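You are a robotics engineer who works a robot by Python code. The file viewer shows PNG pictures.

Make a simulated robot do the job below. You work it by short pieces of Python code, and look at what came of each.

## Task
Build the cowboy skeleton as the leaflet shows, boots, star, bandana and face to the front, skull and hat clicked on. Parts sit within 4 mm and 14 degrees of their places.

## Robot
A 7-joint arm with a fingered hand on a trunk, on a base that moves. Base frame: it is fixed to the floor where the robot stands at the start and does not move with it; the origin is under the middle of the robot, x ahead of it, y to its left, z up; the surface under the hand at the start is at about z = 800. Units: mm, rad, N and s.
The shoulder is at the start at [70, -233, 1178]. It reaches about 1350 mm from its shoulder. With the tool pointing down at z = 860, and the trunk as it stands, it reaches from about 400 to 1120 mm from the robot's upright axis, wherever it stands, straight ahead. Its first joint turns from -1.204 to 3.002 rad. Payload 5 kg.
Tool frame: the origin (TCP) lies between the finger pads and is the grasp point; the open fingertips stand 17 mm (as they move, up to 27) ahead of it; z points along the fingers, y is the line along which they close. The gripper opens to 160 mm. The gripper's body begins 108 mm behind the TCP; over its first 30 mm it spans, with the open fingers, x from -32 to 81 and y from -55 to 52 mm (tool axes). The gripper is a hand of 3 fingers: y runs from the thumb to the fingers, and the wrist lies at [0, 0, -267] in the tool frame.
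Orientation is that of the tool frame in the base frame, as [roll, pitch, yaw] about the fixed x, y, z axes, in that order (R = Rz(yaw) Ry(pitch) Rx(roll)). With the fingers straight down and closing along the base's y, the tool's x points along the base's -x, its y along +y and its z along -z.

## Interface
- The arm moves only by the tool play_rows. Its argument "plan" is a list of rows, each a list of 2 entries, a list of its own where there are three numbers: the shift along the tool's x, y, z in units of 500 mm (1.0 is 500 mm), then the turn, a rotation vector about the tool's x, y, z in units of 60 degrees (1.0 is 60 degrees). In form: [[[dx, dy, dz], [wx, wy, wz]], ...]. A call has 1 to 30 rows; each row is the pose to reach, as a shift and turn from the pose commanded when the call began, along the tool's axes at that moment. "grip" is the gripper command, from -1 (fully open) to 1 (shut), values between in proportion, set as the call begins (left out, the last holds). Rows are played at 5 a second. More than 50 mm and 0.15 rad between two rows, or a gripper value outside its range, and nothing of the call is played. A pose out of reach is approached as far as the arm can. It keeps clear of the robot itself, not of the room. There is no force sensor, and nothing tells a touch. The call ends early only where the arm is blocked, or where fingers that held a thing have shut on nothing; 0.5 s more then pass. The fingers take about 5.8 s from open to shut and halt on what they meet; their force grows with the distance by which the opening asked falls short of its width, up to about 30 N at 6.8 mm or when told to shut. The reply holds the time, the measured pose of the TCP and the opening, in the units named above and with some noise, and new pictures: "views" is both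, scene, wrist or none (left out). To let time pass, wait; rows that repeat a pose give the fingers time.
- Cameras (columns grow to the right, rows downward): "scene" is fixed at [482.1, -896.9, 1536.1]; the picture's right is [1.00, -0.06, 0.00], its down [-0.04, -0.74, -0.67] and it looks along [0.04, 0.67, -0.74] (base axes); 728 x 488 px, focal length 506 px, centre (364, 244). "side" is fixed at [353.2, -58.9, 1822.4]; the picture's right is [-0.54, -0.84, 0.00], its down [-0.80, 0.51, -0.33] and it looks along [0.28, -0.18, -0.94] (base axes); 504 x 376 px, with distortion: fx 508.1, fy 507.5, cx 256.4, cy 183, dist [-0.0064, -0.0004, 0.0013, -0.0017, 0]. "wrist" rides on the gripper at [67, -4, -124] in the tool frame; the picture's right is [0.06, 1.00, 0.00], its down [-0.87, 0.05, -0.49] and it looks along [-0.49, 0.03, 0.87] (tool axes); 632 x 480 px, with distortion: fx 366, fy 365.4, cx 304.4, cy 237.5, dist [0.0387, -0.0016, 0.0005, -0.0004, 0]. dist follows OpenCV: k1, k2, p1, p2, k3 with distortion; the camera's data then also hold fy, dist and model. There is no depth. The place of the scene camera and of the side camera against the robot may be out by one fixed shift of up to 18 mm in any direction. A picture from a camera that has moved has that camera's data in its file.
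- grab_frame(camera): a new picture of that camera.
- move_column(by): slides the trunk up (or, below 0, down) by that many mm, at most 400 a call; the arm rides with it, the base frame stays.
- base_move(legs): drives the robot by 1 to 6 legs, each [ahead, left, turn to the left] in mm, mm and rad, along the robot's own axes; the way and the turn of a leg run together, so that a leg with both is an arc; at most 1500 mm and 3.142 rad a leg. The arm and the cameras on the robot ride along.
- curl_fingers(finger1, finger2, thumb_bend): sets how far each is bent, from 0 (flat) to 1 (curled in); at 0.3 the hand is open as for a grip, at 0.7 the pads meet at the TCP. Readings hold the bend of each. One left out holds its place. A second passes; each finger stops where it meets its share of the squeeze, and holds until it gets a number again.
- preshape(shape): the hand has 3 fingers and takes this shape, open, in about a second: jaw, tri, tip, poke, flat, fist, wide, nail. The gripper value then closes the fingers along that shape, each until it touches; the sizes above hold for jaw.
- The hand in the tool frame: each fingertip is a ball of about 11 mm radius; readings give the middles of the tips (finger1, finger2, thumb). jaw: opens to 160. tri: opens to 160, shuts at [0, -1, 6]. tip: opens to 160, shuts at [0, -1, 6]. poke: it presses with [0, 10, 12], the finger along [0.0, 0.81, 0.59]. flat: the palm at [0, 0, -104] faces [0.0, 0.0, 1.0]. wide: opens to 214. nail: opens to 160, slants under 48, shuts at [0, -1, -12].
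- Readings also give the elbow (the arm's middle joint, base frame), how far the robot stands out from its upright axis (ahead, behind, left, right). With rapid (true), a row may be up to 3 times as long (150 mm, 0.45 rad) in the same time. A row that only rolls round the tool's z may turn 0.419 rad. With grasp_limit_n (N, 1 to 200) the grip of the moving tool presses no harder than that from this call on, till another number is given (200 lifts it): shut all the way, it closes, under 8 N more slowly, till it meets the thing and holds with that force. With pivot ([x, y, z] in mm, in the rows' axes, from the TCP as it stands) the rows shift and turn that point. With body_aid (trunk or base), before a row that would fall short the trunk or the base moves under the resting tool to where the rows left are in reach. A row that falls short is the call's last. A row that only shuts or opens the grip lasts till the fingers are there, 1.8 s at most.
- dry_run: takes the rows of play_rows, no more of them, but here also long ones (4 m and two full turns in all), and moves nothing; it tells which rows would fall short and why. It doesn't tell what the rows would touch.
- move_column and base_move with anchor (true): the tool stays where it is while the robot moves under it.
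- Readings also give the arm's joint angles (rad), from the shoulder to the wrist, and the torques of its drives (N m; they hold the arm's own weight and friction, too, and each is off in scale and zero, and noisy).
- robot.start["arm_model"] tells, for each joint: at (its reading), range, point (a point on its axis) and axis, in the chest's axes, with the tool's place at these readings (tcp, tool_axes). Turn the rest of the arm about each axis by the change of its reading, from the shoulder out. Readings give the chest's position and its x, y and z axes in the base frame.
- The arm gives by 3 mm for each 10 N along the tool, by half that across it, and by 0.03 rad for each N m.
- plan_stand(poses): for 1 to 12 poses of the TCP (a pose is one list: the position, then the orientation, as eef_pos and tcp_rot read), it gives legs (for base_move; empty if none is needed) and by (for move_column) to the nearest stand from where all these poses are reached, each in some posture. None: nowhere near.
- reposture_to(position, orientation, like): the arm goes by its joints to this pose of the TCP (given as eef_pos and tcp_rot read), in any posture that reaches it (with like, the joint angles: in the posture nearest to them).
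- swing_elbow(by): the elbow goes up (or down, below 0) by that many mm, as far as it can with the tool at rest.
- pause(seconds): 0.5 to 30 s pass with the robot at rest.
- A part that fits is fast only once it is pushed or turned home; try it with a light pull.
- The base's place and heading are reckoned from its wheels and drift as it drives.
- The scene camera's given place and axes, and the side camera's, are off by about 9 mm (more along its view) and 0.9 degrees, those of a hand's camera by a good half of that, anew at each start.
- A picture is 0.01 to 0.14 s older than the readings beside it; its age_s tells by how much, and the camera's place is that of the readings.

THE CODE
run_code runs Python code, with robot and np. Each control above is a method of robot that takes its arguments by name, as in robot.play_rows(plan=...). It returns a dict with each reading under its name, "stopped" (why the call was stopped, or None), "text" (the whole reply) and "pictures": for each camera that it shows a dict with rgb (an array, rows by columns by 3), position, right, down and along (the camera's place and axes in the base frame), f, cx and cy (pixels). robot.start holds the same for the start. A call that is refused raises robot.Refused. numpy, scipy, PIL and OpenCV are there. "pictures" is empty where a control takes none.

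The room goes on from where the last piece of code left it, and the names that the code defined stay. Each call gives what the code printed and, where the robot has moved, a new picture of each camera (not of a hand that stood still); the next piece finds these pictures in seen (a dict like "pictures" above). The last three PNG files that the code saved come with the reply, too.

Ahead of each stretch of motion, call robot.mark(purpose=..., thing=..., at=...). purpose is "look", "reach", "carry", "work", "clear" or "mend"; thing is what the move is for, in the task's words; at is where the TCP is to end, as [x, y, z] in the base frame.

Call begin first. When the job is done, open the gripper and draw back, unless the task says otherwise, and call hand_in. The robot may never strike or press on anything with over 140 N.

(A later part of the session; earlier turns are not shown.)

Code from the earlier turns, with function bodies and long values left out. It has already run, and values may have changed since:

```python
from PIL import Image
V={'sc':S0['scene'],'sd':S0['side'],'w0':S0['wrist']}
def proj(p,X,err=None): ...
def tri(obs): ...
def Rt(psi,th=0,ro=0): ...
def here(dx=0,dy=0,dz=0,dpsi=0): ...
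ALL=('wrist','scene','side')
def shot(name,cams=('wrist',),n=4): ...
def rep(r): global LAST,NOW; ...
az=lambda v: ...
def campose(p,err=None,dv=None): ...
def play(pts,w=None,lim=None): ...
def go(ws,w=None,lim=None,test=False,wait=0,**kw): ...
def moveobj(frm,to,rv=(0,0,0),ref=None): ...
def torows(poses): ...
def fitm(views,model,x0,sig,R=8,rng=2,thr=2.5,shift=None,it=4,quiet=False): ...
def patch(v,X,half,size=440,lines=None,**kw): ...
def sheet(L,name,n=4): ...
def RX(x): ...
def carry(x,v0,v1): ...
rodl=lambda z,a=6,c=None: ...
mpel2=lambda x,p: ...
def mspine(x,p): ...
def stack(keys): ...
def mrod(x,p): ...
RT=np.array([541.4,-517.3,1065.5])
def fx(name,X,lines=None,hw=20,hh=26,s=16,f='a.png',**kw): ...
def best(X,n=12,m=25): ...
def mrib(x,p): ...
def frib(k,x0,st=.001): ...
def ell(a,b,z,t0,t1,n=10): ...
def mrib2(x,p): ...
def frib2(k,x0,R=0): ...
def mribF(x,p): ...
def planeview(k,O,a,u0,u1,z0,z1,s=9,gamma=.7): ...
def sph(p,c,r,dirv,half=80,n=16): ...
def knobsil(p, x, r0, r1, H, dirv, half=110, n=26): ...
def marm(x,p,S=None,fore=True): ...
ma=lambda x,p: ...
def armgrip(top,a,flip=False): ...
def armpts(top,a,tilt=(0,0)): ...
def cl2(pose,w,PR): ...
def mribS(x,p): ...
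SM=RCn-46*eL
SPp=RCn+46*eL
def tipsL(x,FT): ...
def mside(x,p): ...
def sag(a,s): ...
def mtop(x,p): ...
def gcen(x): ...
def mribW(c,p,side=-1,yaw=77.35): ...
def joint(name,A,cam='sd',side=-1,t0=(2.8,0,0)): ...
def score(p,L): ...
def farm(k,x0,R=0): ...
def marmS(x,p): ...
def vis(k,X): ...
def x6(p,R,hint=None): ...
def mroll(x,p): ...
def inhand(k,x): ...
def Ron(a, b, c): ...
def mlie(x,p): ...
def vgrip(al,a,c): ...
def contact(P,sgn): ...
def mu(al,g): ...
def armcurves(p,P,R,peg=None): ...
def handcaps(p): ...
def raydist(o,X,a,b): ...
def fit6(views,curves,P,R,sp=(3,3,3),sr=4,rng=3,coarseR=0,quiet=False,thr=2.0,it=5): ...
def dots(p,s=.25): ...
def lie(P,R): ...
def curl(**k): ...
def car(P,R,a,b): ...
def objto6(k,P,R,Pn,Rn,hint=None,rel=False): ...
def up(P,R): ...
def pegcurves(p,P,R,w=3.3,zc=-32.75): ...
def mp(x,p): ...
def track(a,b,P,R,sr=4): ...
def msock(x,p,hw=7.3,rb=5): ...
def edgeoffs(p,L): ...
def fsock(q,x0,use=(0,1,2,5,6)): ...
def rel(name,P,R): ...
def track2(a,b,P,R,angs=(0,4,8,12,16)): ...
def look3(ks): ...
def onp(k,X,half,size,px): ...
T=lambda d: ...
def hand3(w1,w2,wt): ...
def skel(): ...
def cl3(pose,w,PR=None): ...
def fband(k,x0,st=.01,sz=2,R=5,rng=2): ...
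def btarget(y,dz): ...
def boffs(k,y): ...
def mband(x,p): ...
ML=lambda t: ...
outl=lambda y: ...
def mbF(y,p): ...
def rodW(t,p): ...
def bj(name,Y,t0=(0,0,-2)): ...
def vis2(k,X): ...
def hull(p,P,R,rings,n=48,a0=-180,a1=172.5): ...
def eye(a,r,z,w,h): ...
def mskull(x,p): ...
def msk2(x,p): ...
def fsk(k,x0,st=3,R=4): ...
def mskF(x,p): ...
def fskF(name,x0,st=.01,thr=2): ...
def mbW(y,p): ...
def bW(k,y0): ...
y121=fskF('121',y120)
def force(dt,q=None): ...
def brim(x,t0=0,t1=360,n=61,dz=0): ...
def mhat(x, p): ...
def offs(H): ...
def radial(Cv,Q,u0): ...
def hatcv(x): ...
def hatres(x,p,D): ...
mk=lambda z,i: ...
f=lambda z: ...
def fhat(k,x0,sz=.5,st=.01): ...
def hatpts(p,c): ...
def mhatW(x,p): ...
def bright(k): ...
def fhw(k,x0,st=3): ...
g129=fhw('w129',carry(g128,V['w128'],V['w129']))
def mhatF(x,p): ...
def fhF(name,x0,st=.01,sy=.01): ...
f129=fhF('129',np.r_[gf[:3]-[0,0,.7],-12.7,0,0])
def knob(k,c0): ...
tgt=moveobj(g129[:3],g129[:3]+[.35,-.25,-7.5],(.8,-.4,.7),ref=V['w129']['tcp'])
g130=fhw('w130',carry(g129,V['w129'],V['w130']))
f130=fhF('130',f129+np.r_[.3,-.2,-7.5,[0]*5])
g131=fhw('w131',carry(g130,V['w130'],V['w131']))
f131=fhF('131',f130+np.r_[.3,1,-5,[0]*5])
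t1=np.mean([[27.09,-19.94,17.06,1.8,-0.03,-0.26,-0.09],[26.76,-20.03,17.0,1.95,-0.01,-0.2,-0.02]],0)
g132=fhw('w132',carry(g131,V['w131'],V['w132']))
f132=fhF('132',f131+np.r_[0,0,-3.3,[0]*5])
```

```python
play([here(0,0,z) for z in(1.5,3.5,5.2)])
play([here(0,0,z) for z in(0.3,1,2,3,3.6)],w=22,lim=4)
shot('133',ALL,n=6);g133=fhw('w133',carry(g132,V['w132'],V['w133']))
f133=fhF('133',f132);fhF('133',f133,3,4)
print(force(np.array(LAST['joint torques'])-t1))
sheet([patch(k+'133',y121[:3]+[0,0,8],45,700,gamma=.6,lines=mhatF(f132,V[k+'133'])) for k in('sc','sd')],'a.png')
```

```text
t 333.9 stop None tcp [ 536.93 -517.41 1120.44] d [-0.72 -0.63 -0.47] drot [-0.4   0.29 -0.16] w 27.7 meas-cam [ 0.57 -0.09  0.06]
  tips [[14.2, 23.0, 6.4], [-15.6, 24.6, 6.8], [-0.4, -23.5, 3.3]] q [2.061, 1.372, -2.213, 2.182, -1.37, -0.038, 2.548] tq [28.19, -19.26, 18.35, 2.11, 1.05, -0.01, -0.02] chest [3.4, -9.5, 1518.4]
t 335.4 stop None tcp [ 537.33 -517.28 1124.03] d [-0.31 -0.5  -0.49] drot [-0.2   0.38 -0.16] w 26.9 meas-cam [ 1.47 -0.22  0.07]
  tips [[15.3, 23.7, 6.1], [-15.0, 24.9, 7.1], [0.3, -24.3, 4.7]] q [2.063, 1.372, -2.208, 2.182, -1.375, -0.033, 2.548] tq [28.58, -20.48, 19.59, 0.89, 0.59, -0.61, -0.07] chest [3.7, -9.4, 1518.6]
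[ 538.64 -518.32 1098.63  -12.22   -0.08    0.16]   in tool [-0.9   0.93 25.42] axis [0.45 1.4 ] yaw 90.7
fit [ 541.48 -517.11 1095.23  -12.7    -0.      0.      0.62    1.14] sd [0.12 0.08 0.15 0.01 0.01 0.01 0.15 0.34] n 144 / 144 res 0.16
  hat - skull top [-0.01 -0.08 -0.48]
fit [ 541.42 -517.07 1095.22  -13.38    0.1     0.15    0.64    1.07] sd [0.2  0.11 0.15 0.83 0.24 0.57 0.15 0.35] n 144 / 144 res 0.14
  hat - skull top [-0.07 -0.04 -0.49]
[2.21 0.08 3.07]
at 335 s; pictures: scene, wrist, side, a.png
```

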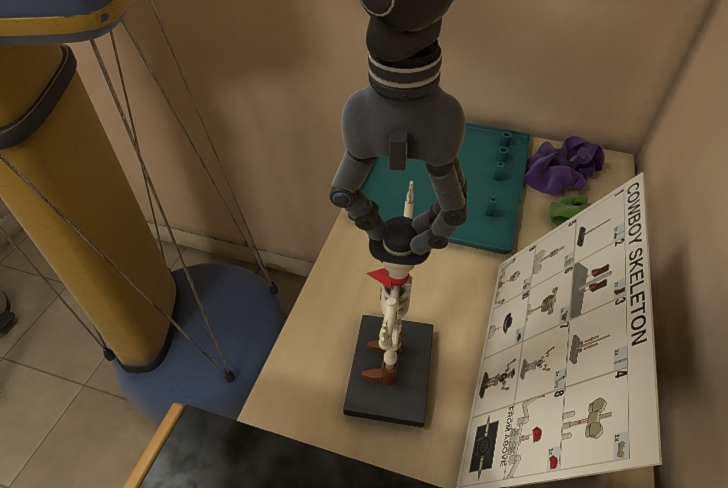

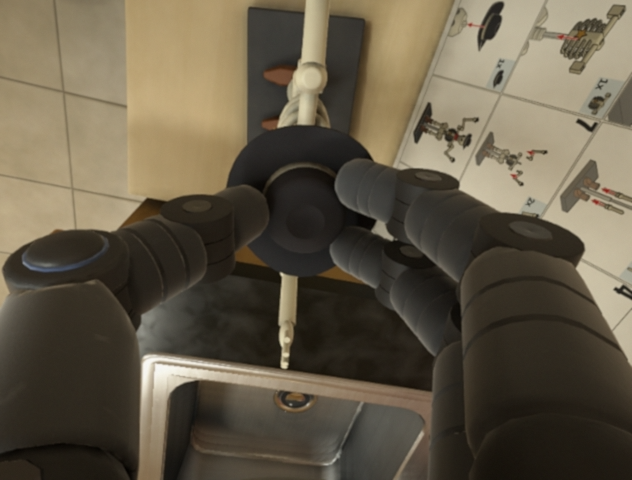

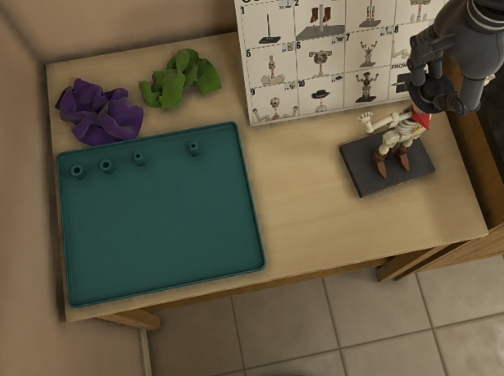

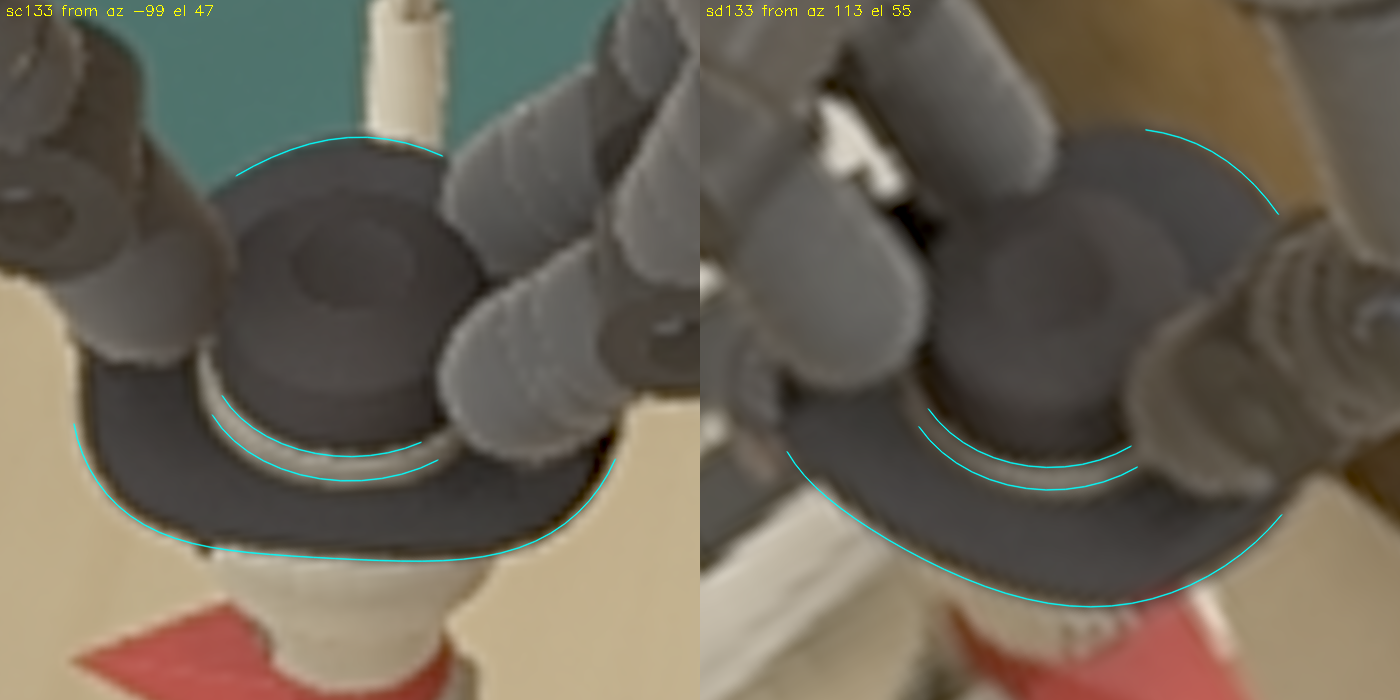

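```python
END=np.r_[575,-250,1185,88,6,0]
ws=[here(dz=30),np.r_[542,-495,1185,79,0,-1],END]
pts=go(ws,test=True,v=[12,25,36])
print([cl3(p,w)[0] for p,w in zip(pts,np.minimum(38+5.5*np.arange(len(pts)),110))]);print(pts[:7])
```

```text
13 rows: would fall short: row 13 (row 13: joint 5, 7 at its end (1 is at the shoulder); short by 10.0 mm and 0.0 rad; the last pose is in reach with the trunk moved by -150.0 mm; with body_aid the robot looks for a place from which the rows are in reach)
[51.5, 60.6, 72.7, 87.4, 91.5, 79.8, 72.2, 74.1, 83.9, 103.1, 129.4, 151.8, 160.1]
[[ 537.65 -516.78 1127.48   78.68   -0.61   -1.58]
 [ 537.65 -516.78 1136.38   78.68   -0.61   -1.58]
 [ 537.74 -516.3  1148.52   78.69   -0.6    -1.57]
 [ 539.12 -509.39 1164.23   78.79   -0.4    -1.39]
 [ 542.16 -492.26 1180.56   79.17    0.06   -1.06]
 [ 546.5  -461.55 1184.91   80.23    0.82   -0.87]
 [ 551.24 -426.38 1185.     81.52    1.68   -0.72]]
at 335 s; pictures: scene, wrist, side
```

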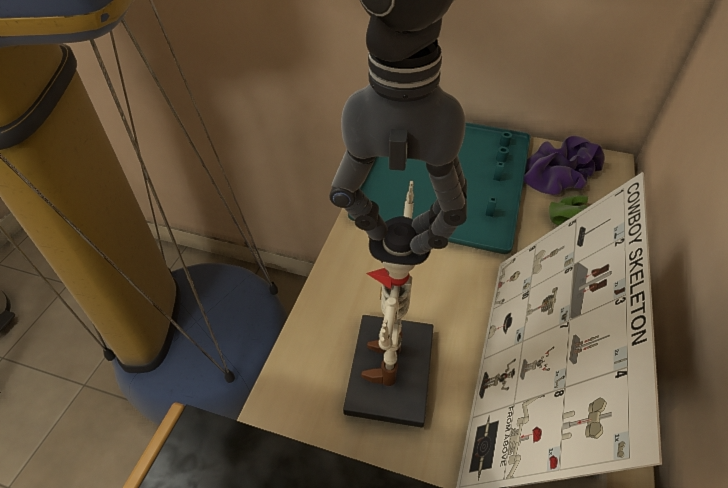

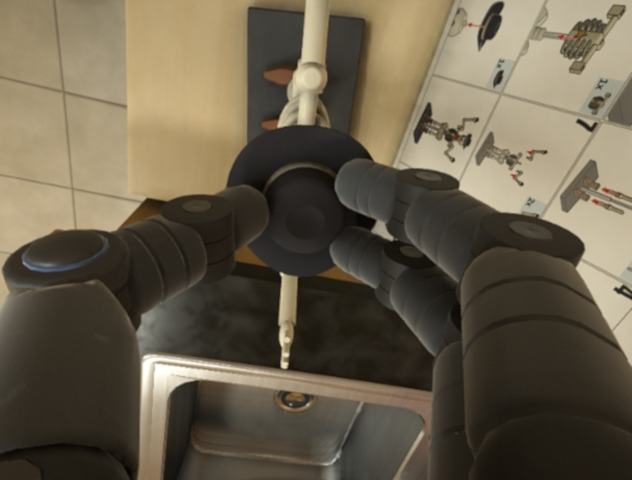

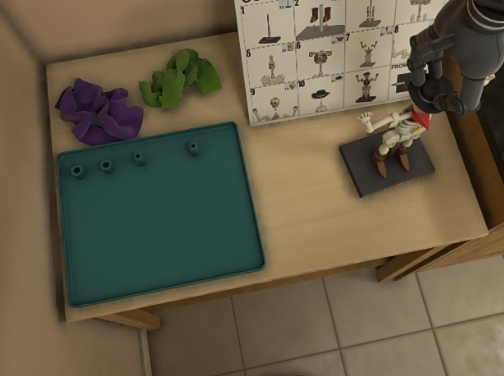

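```python
END=np.r_[550,-255,1160,112,8,0]
ws=[here(dz=30),np.r_[540,-495,1182,80,0,-1],END]
pts=go(ws,test=True,v=[12,25,34])
txt=robot.dry_run(plan=torows([(p[:3],Rt(*p[3:])) for p in pts]))['text'];assert 'every row' in txt
cs=[cl3(p,w)[0] for p,w in zip(pts,38+5.5*np.arange(len(pts)))];print(cs);assert min(cs)>30
robot.mark(purpose='clear',thing='hat',at=list(END[:3]))
play([here(dz=-.3),here()]+list(pts),w=160,lim=200)
```

```text
14 rows: every row is in reach
[51.3, 59.9, 71.0, 83.6, 89.9, 77.3, 63.0, 60.7, 62.9, 76.9, 100.3, 124.5, 137.9, 142.7]
t 340.7 stop None tcp [ 547.99 -254.54 1159.36] d [-2.01  0.46 -0.64] drot [-0.47  0.09 -0.02] w 159.6 meas-cam [1.41 0.34 0.94]
  tips [[14.8, 91.2, 5.7], [-14.8, 90.0, 6.1], [-0.1, -91.5, 4.5]] q [2.009, 0.742, -2.136, 2.374, -1.302, -0.017, 2.731] tq [42.53, -7.5, 14.19, 0.0, -0.48, -0.12, -0.09] chest [6.6, -5.1, 1519.2]
at 341 s; pictures: scene, wrist, side
```

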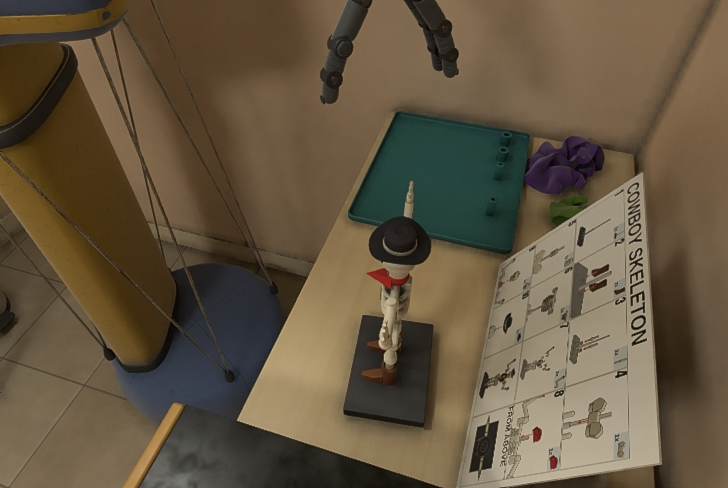

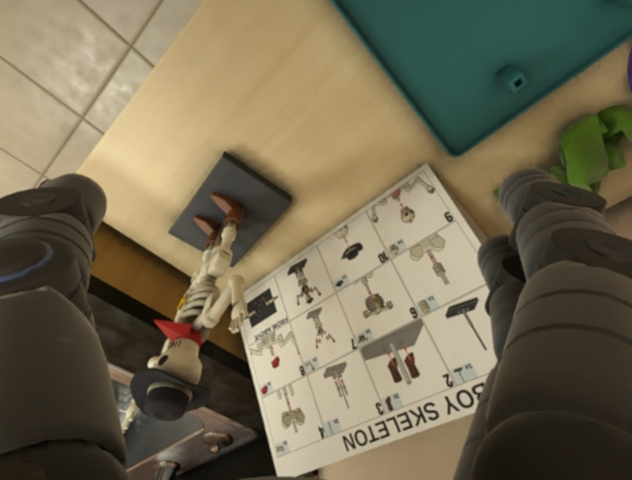

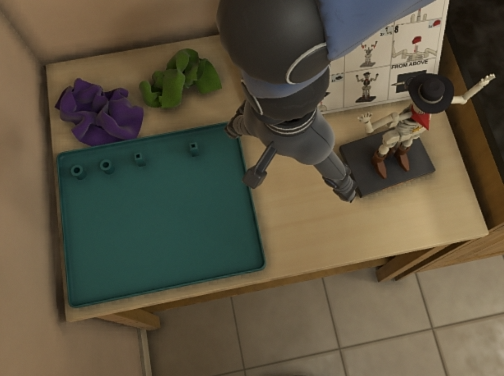

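```python
shot('134',ALL,n=10)
f134=fhF('134',f133,3,4)
for S,a in ((SM,257.35),(SPp,77.35)):
    P,R=fit6([V['sc134'],V['sd134']],armcurves,S+[0,0,18],RX(np.r_[0,0,0,a,sag(a,4)]));up(P,R);print(P-S)
y=fitm([V['sc134'],V['sd134']],lambda y,p:mbF(y,p)[:2],np.r_[RT[:2],1048,167.3,0,0],[1,1,4,5,.01,.01],R=0,rng=2.5)
sheet([patch(k+'134',[541,-517,985],150,640,gamma=.7) for k in('sc','sd','w')],'a.png')
sheet([patch(k+'134',[538,-517,870],75,640,gamma=.7) for k in('sc','sd','w')],'b.png')
a=robot.start['pictures'];print(a.keys())
Image.fromarray(np.hstack([a['scene']['rgb'],V['sc134']['f32'].astype(np.uint8)])).save('c.png')
```

```text
fit [ 541.5  -517.16 1095.34  -13.42    0.     -0.18    0.66    1.19] sd [0.2  0.11 0.15 0.84 0.24 0.57 0.15 0.36] n 144 / 144 res 0.16
  hat - skull top [ 0.02 -0.12 -0.37]
fit6 [ 529.1  -563.18 1051.2 ] drot [-1.21  0.22 -0.71] sd [0.18 0.13 0.21 0.17 0.2  0.25] n 285 res 0.31 score 179.0
yaw -103.4 sag 2.8 roll 0.1 top [ 529.1  -563.18 1051.2 ] tip [ 529.52 -561.59 1017.24]
[-2.61 -1.55 15.33]
fit6 [ 552.24 -470.46 1051.39] drot [ 0.62 -0.84 -1.53] sd [0.2  0.15 0.24 0.25 0.28 0.3 ] n 256 res 0.29 score 166.0
yaw 75.8 sag 3.2 roll -0.7 top [ 552.24 -470.46 1051.39] tip [ 552.16 -472.4  1017.44]
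[ 0.38  1.41 15.51]
fit [ 540.79 -516.84 1048.72  167.24    0.      0.  ] sd [0.21 0.35 0.18 0.82 0.01 0.01] n 48 / 48 res 0.09
dict_keys(['scene', 'wrist', 'side'])
at 341 s; pictures: a.png, b.png, c.png
```

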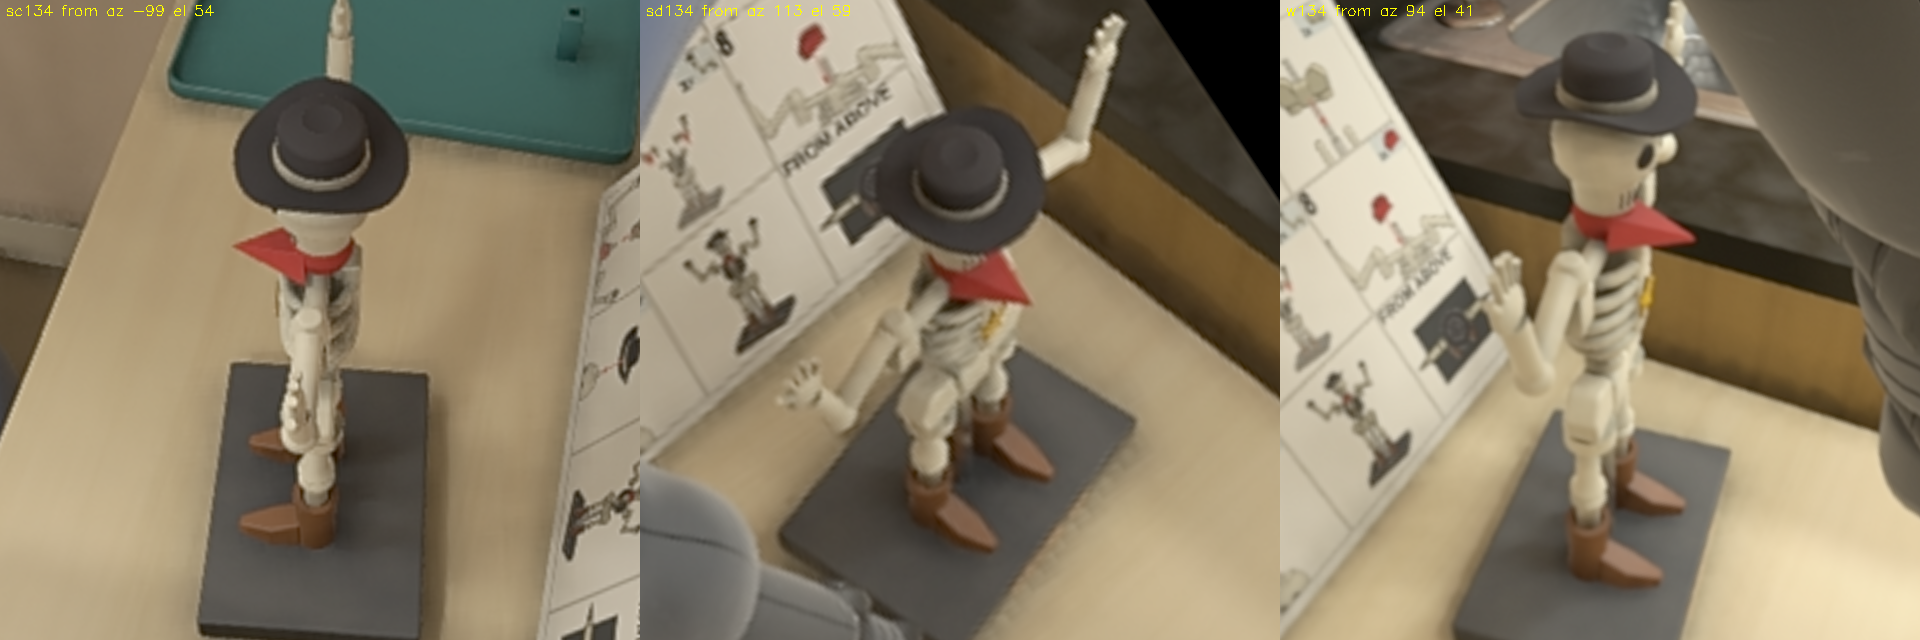

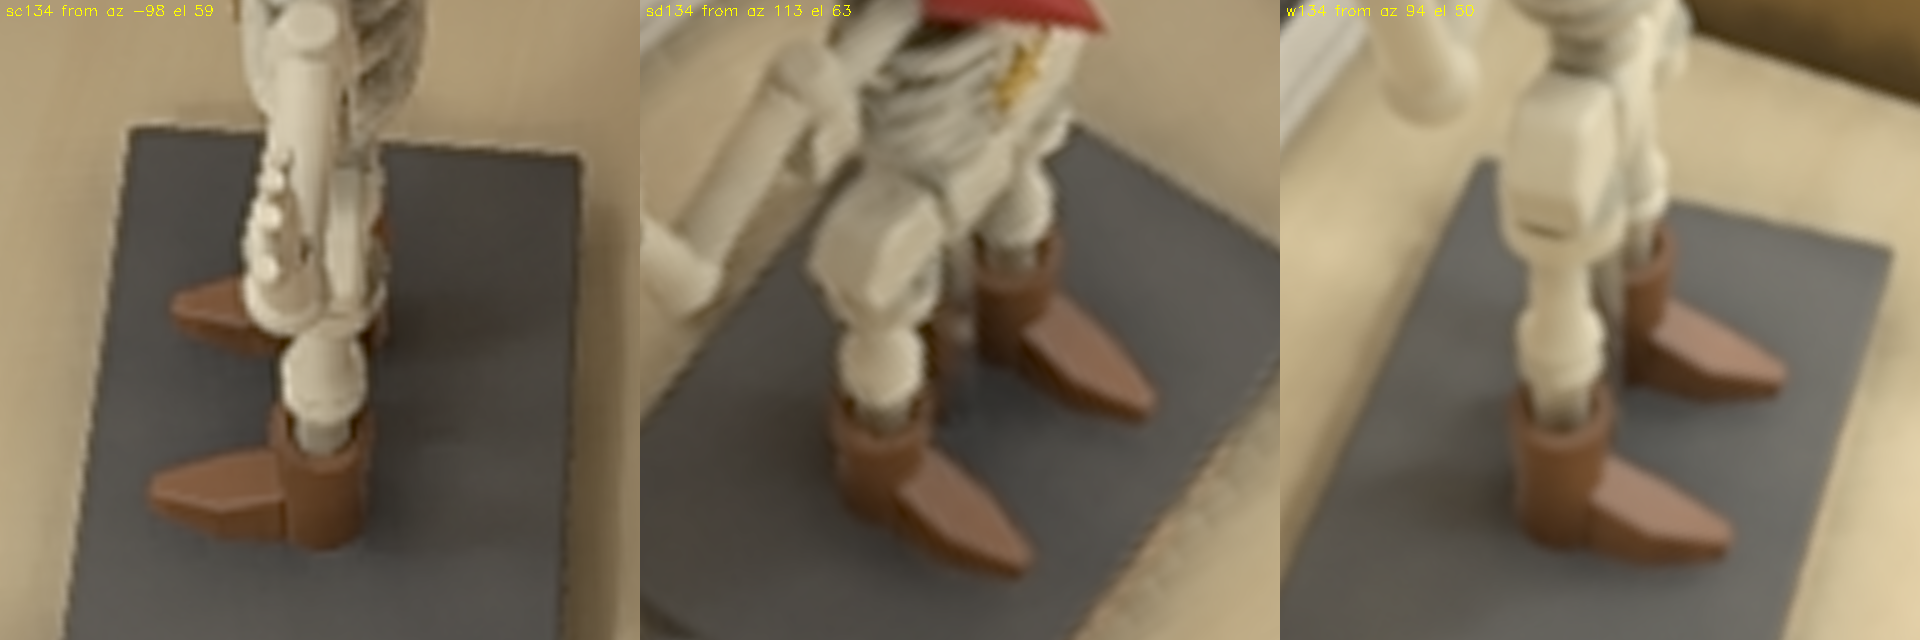

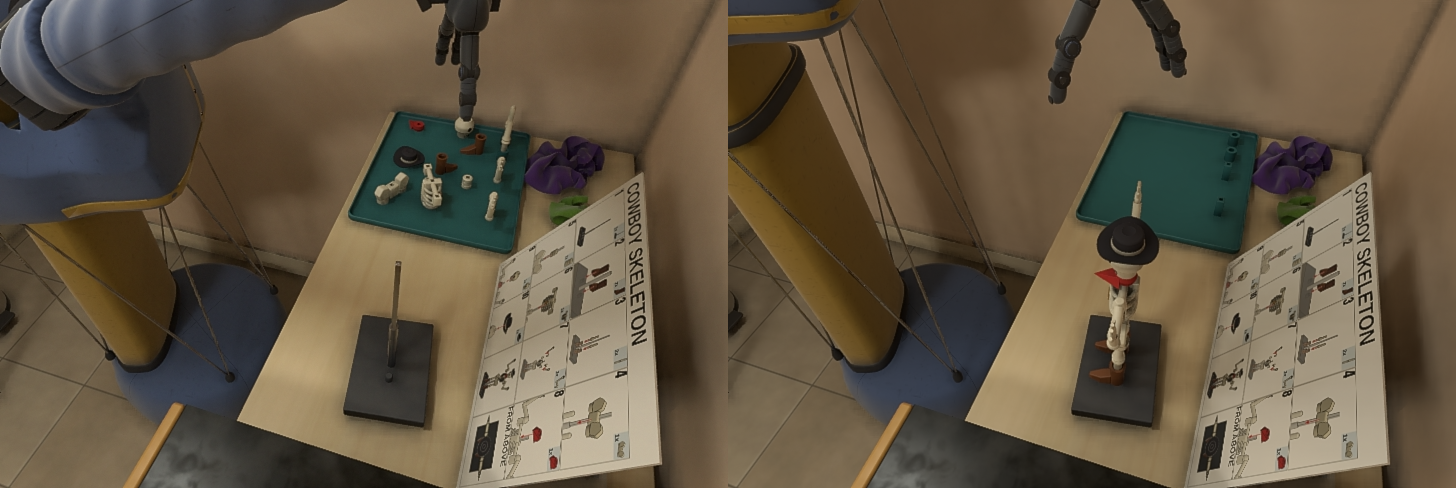

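```python
def puv(k,X,half,size,u,v):
    p=V[k];X=np.array(X,float);o,_=campose(p);d=X-o;d/=np.linalg.norm(d);r=np.cross(d,[0,0,1]);r/=np.linalg.norm(r);dn=np.cross(d,r)
    return proj(p,X+(u/(size-1)*2-1)*half*r+(v/(size-1)*2-1)*half*dn)
T=lambda **o:tri({k+'134':puv(k+'134',[538,-517,870],75,640,*uv) for k,uv in o.items()})
for nm,t,c in(('M',T(sc=(152,489),sd=(511,405),w=(504,373)),[535.8,-541.4]),('P',T(sc=(173,304),sd=(386,562),w=(450,533)),[546.4,-492.8])):
    print(nm,t,'yaw',az(t[:2]-c))
```

```text
M [ 493.8  -534.2   830.05] yaw 170.27626031108906
P [ 505.59 -483.68  831.  ] yaw 167.39698281636097
at 341 s; pictures: none, as the robot has not moved
```

Request:
hand_in()

```text
Handed in.
```

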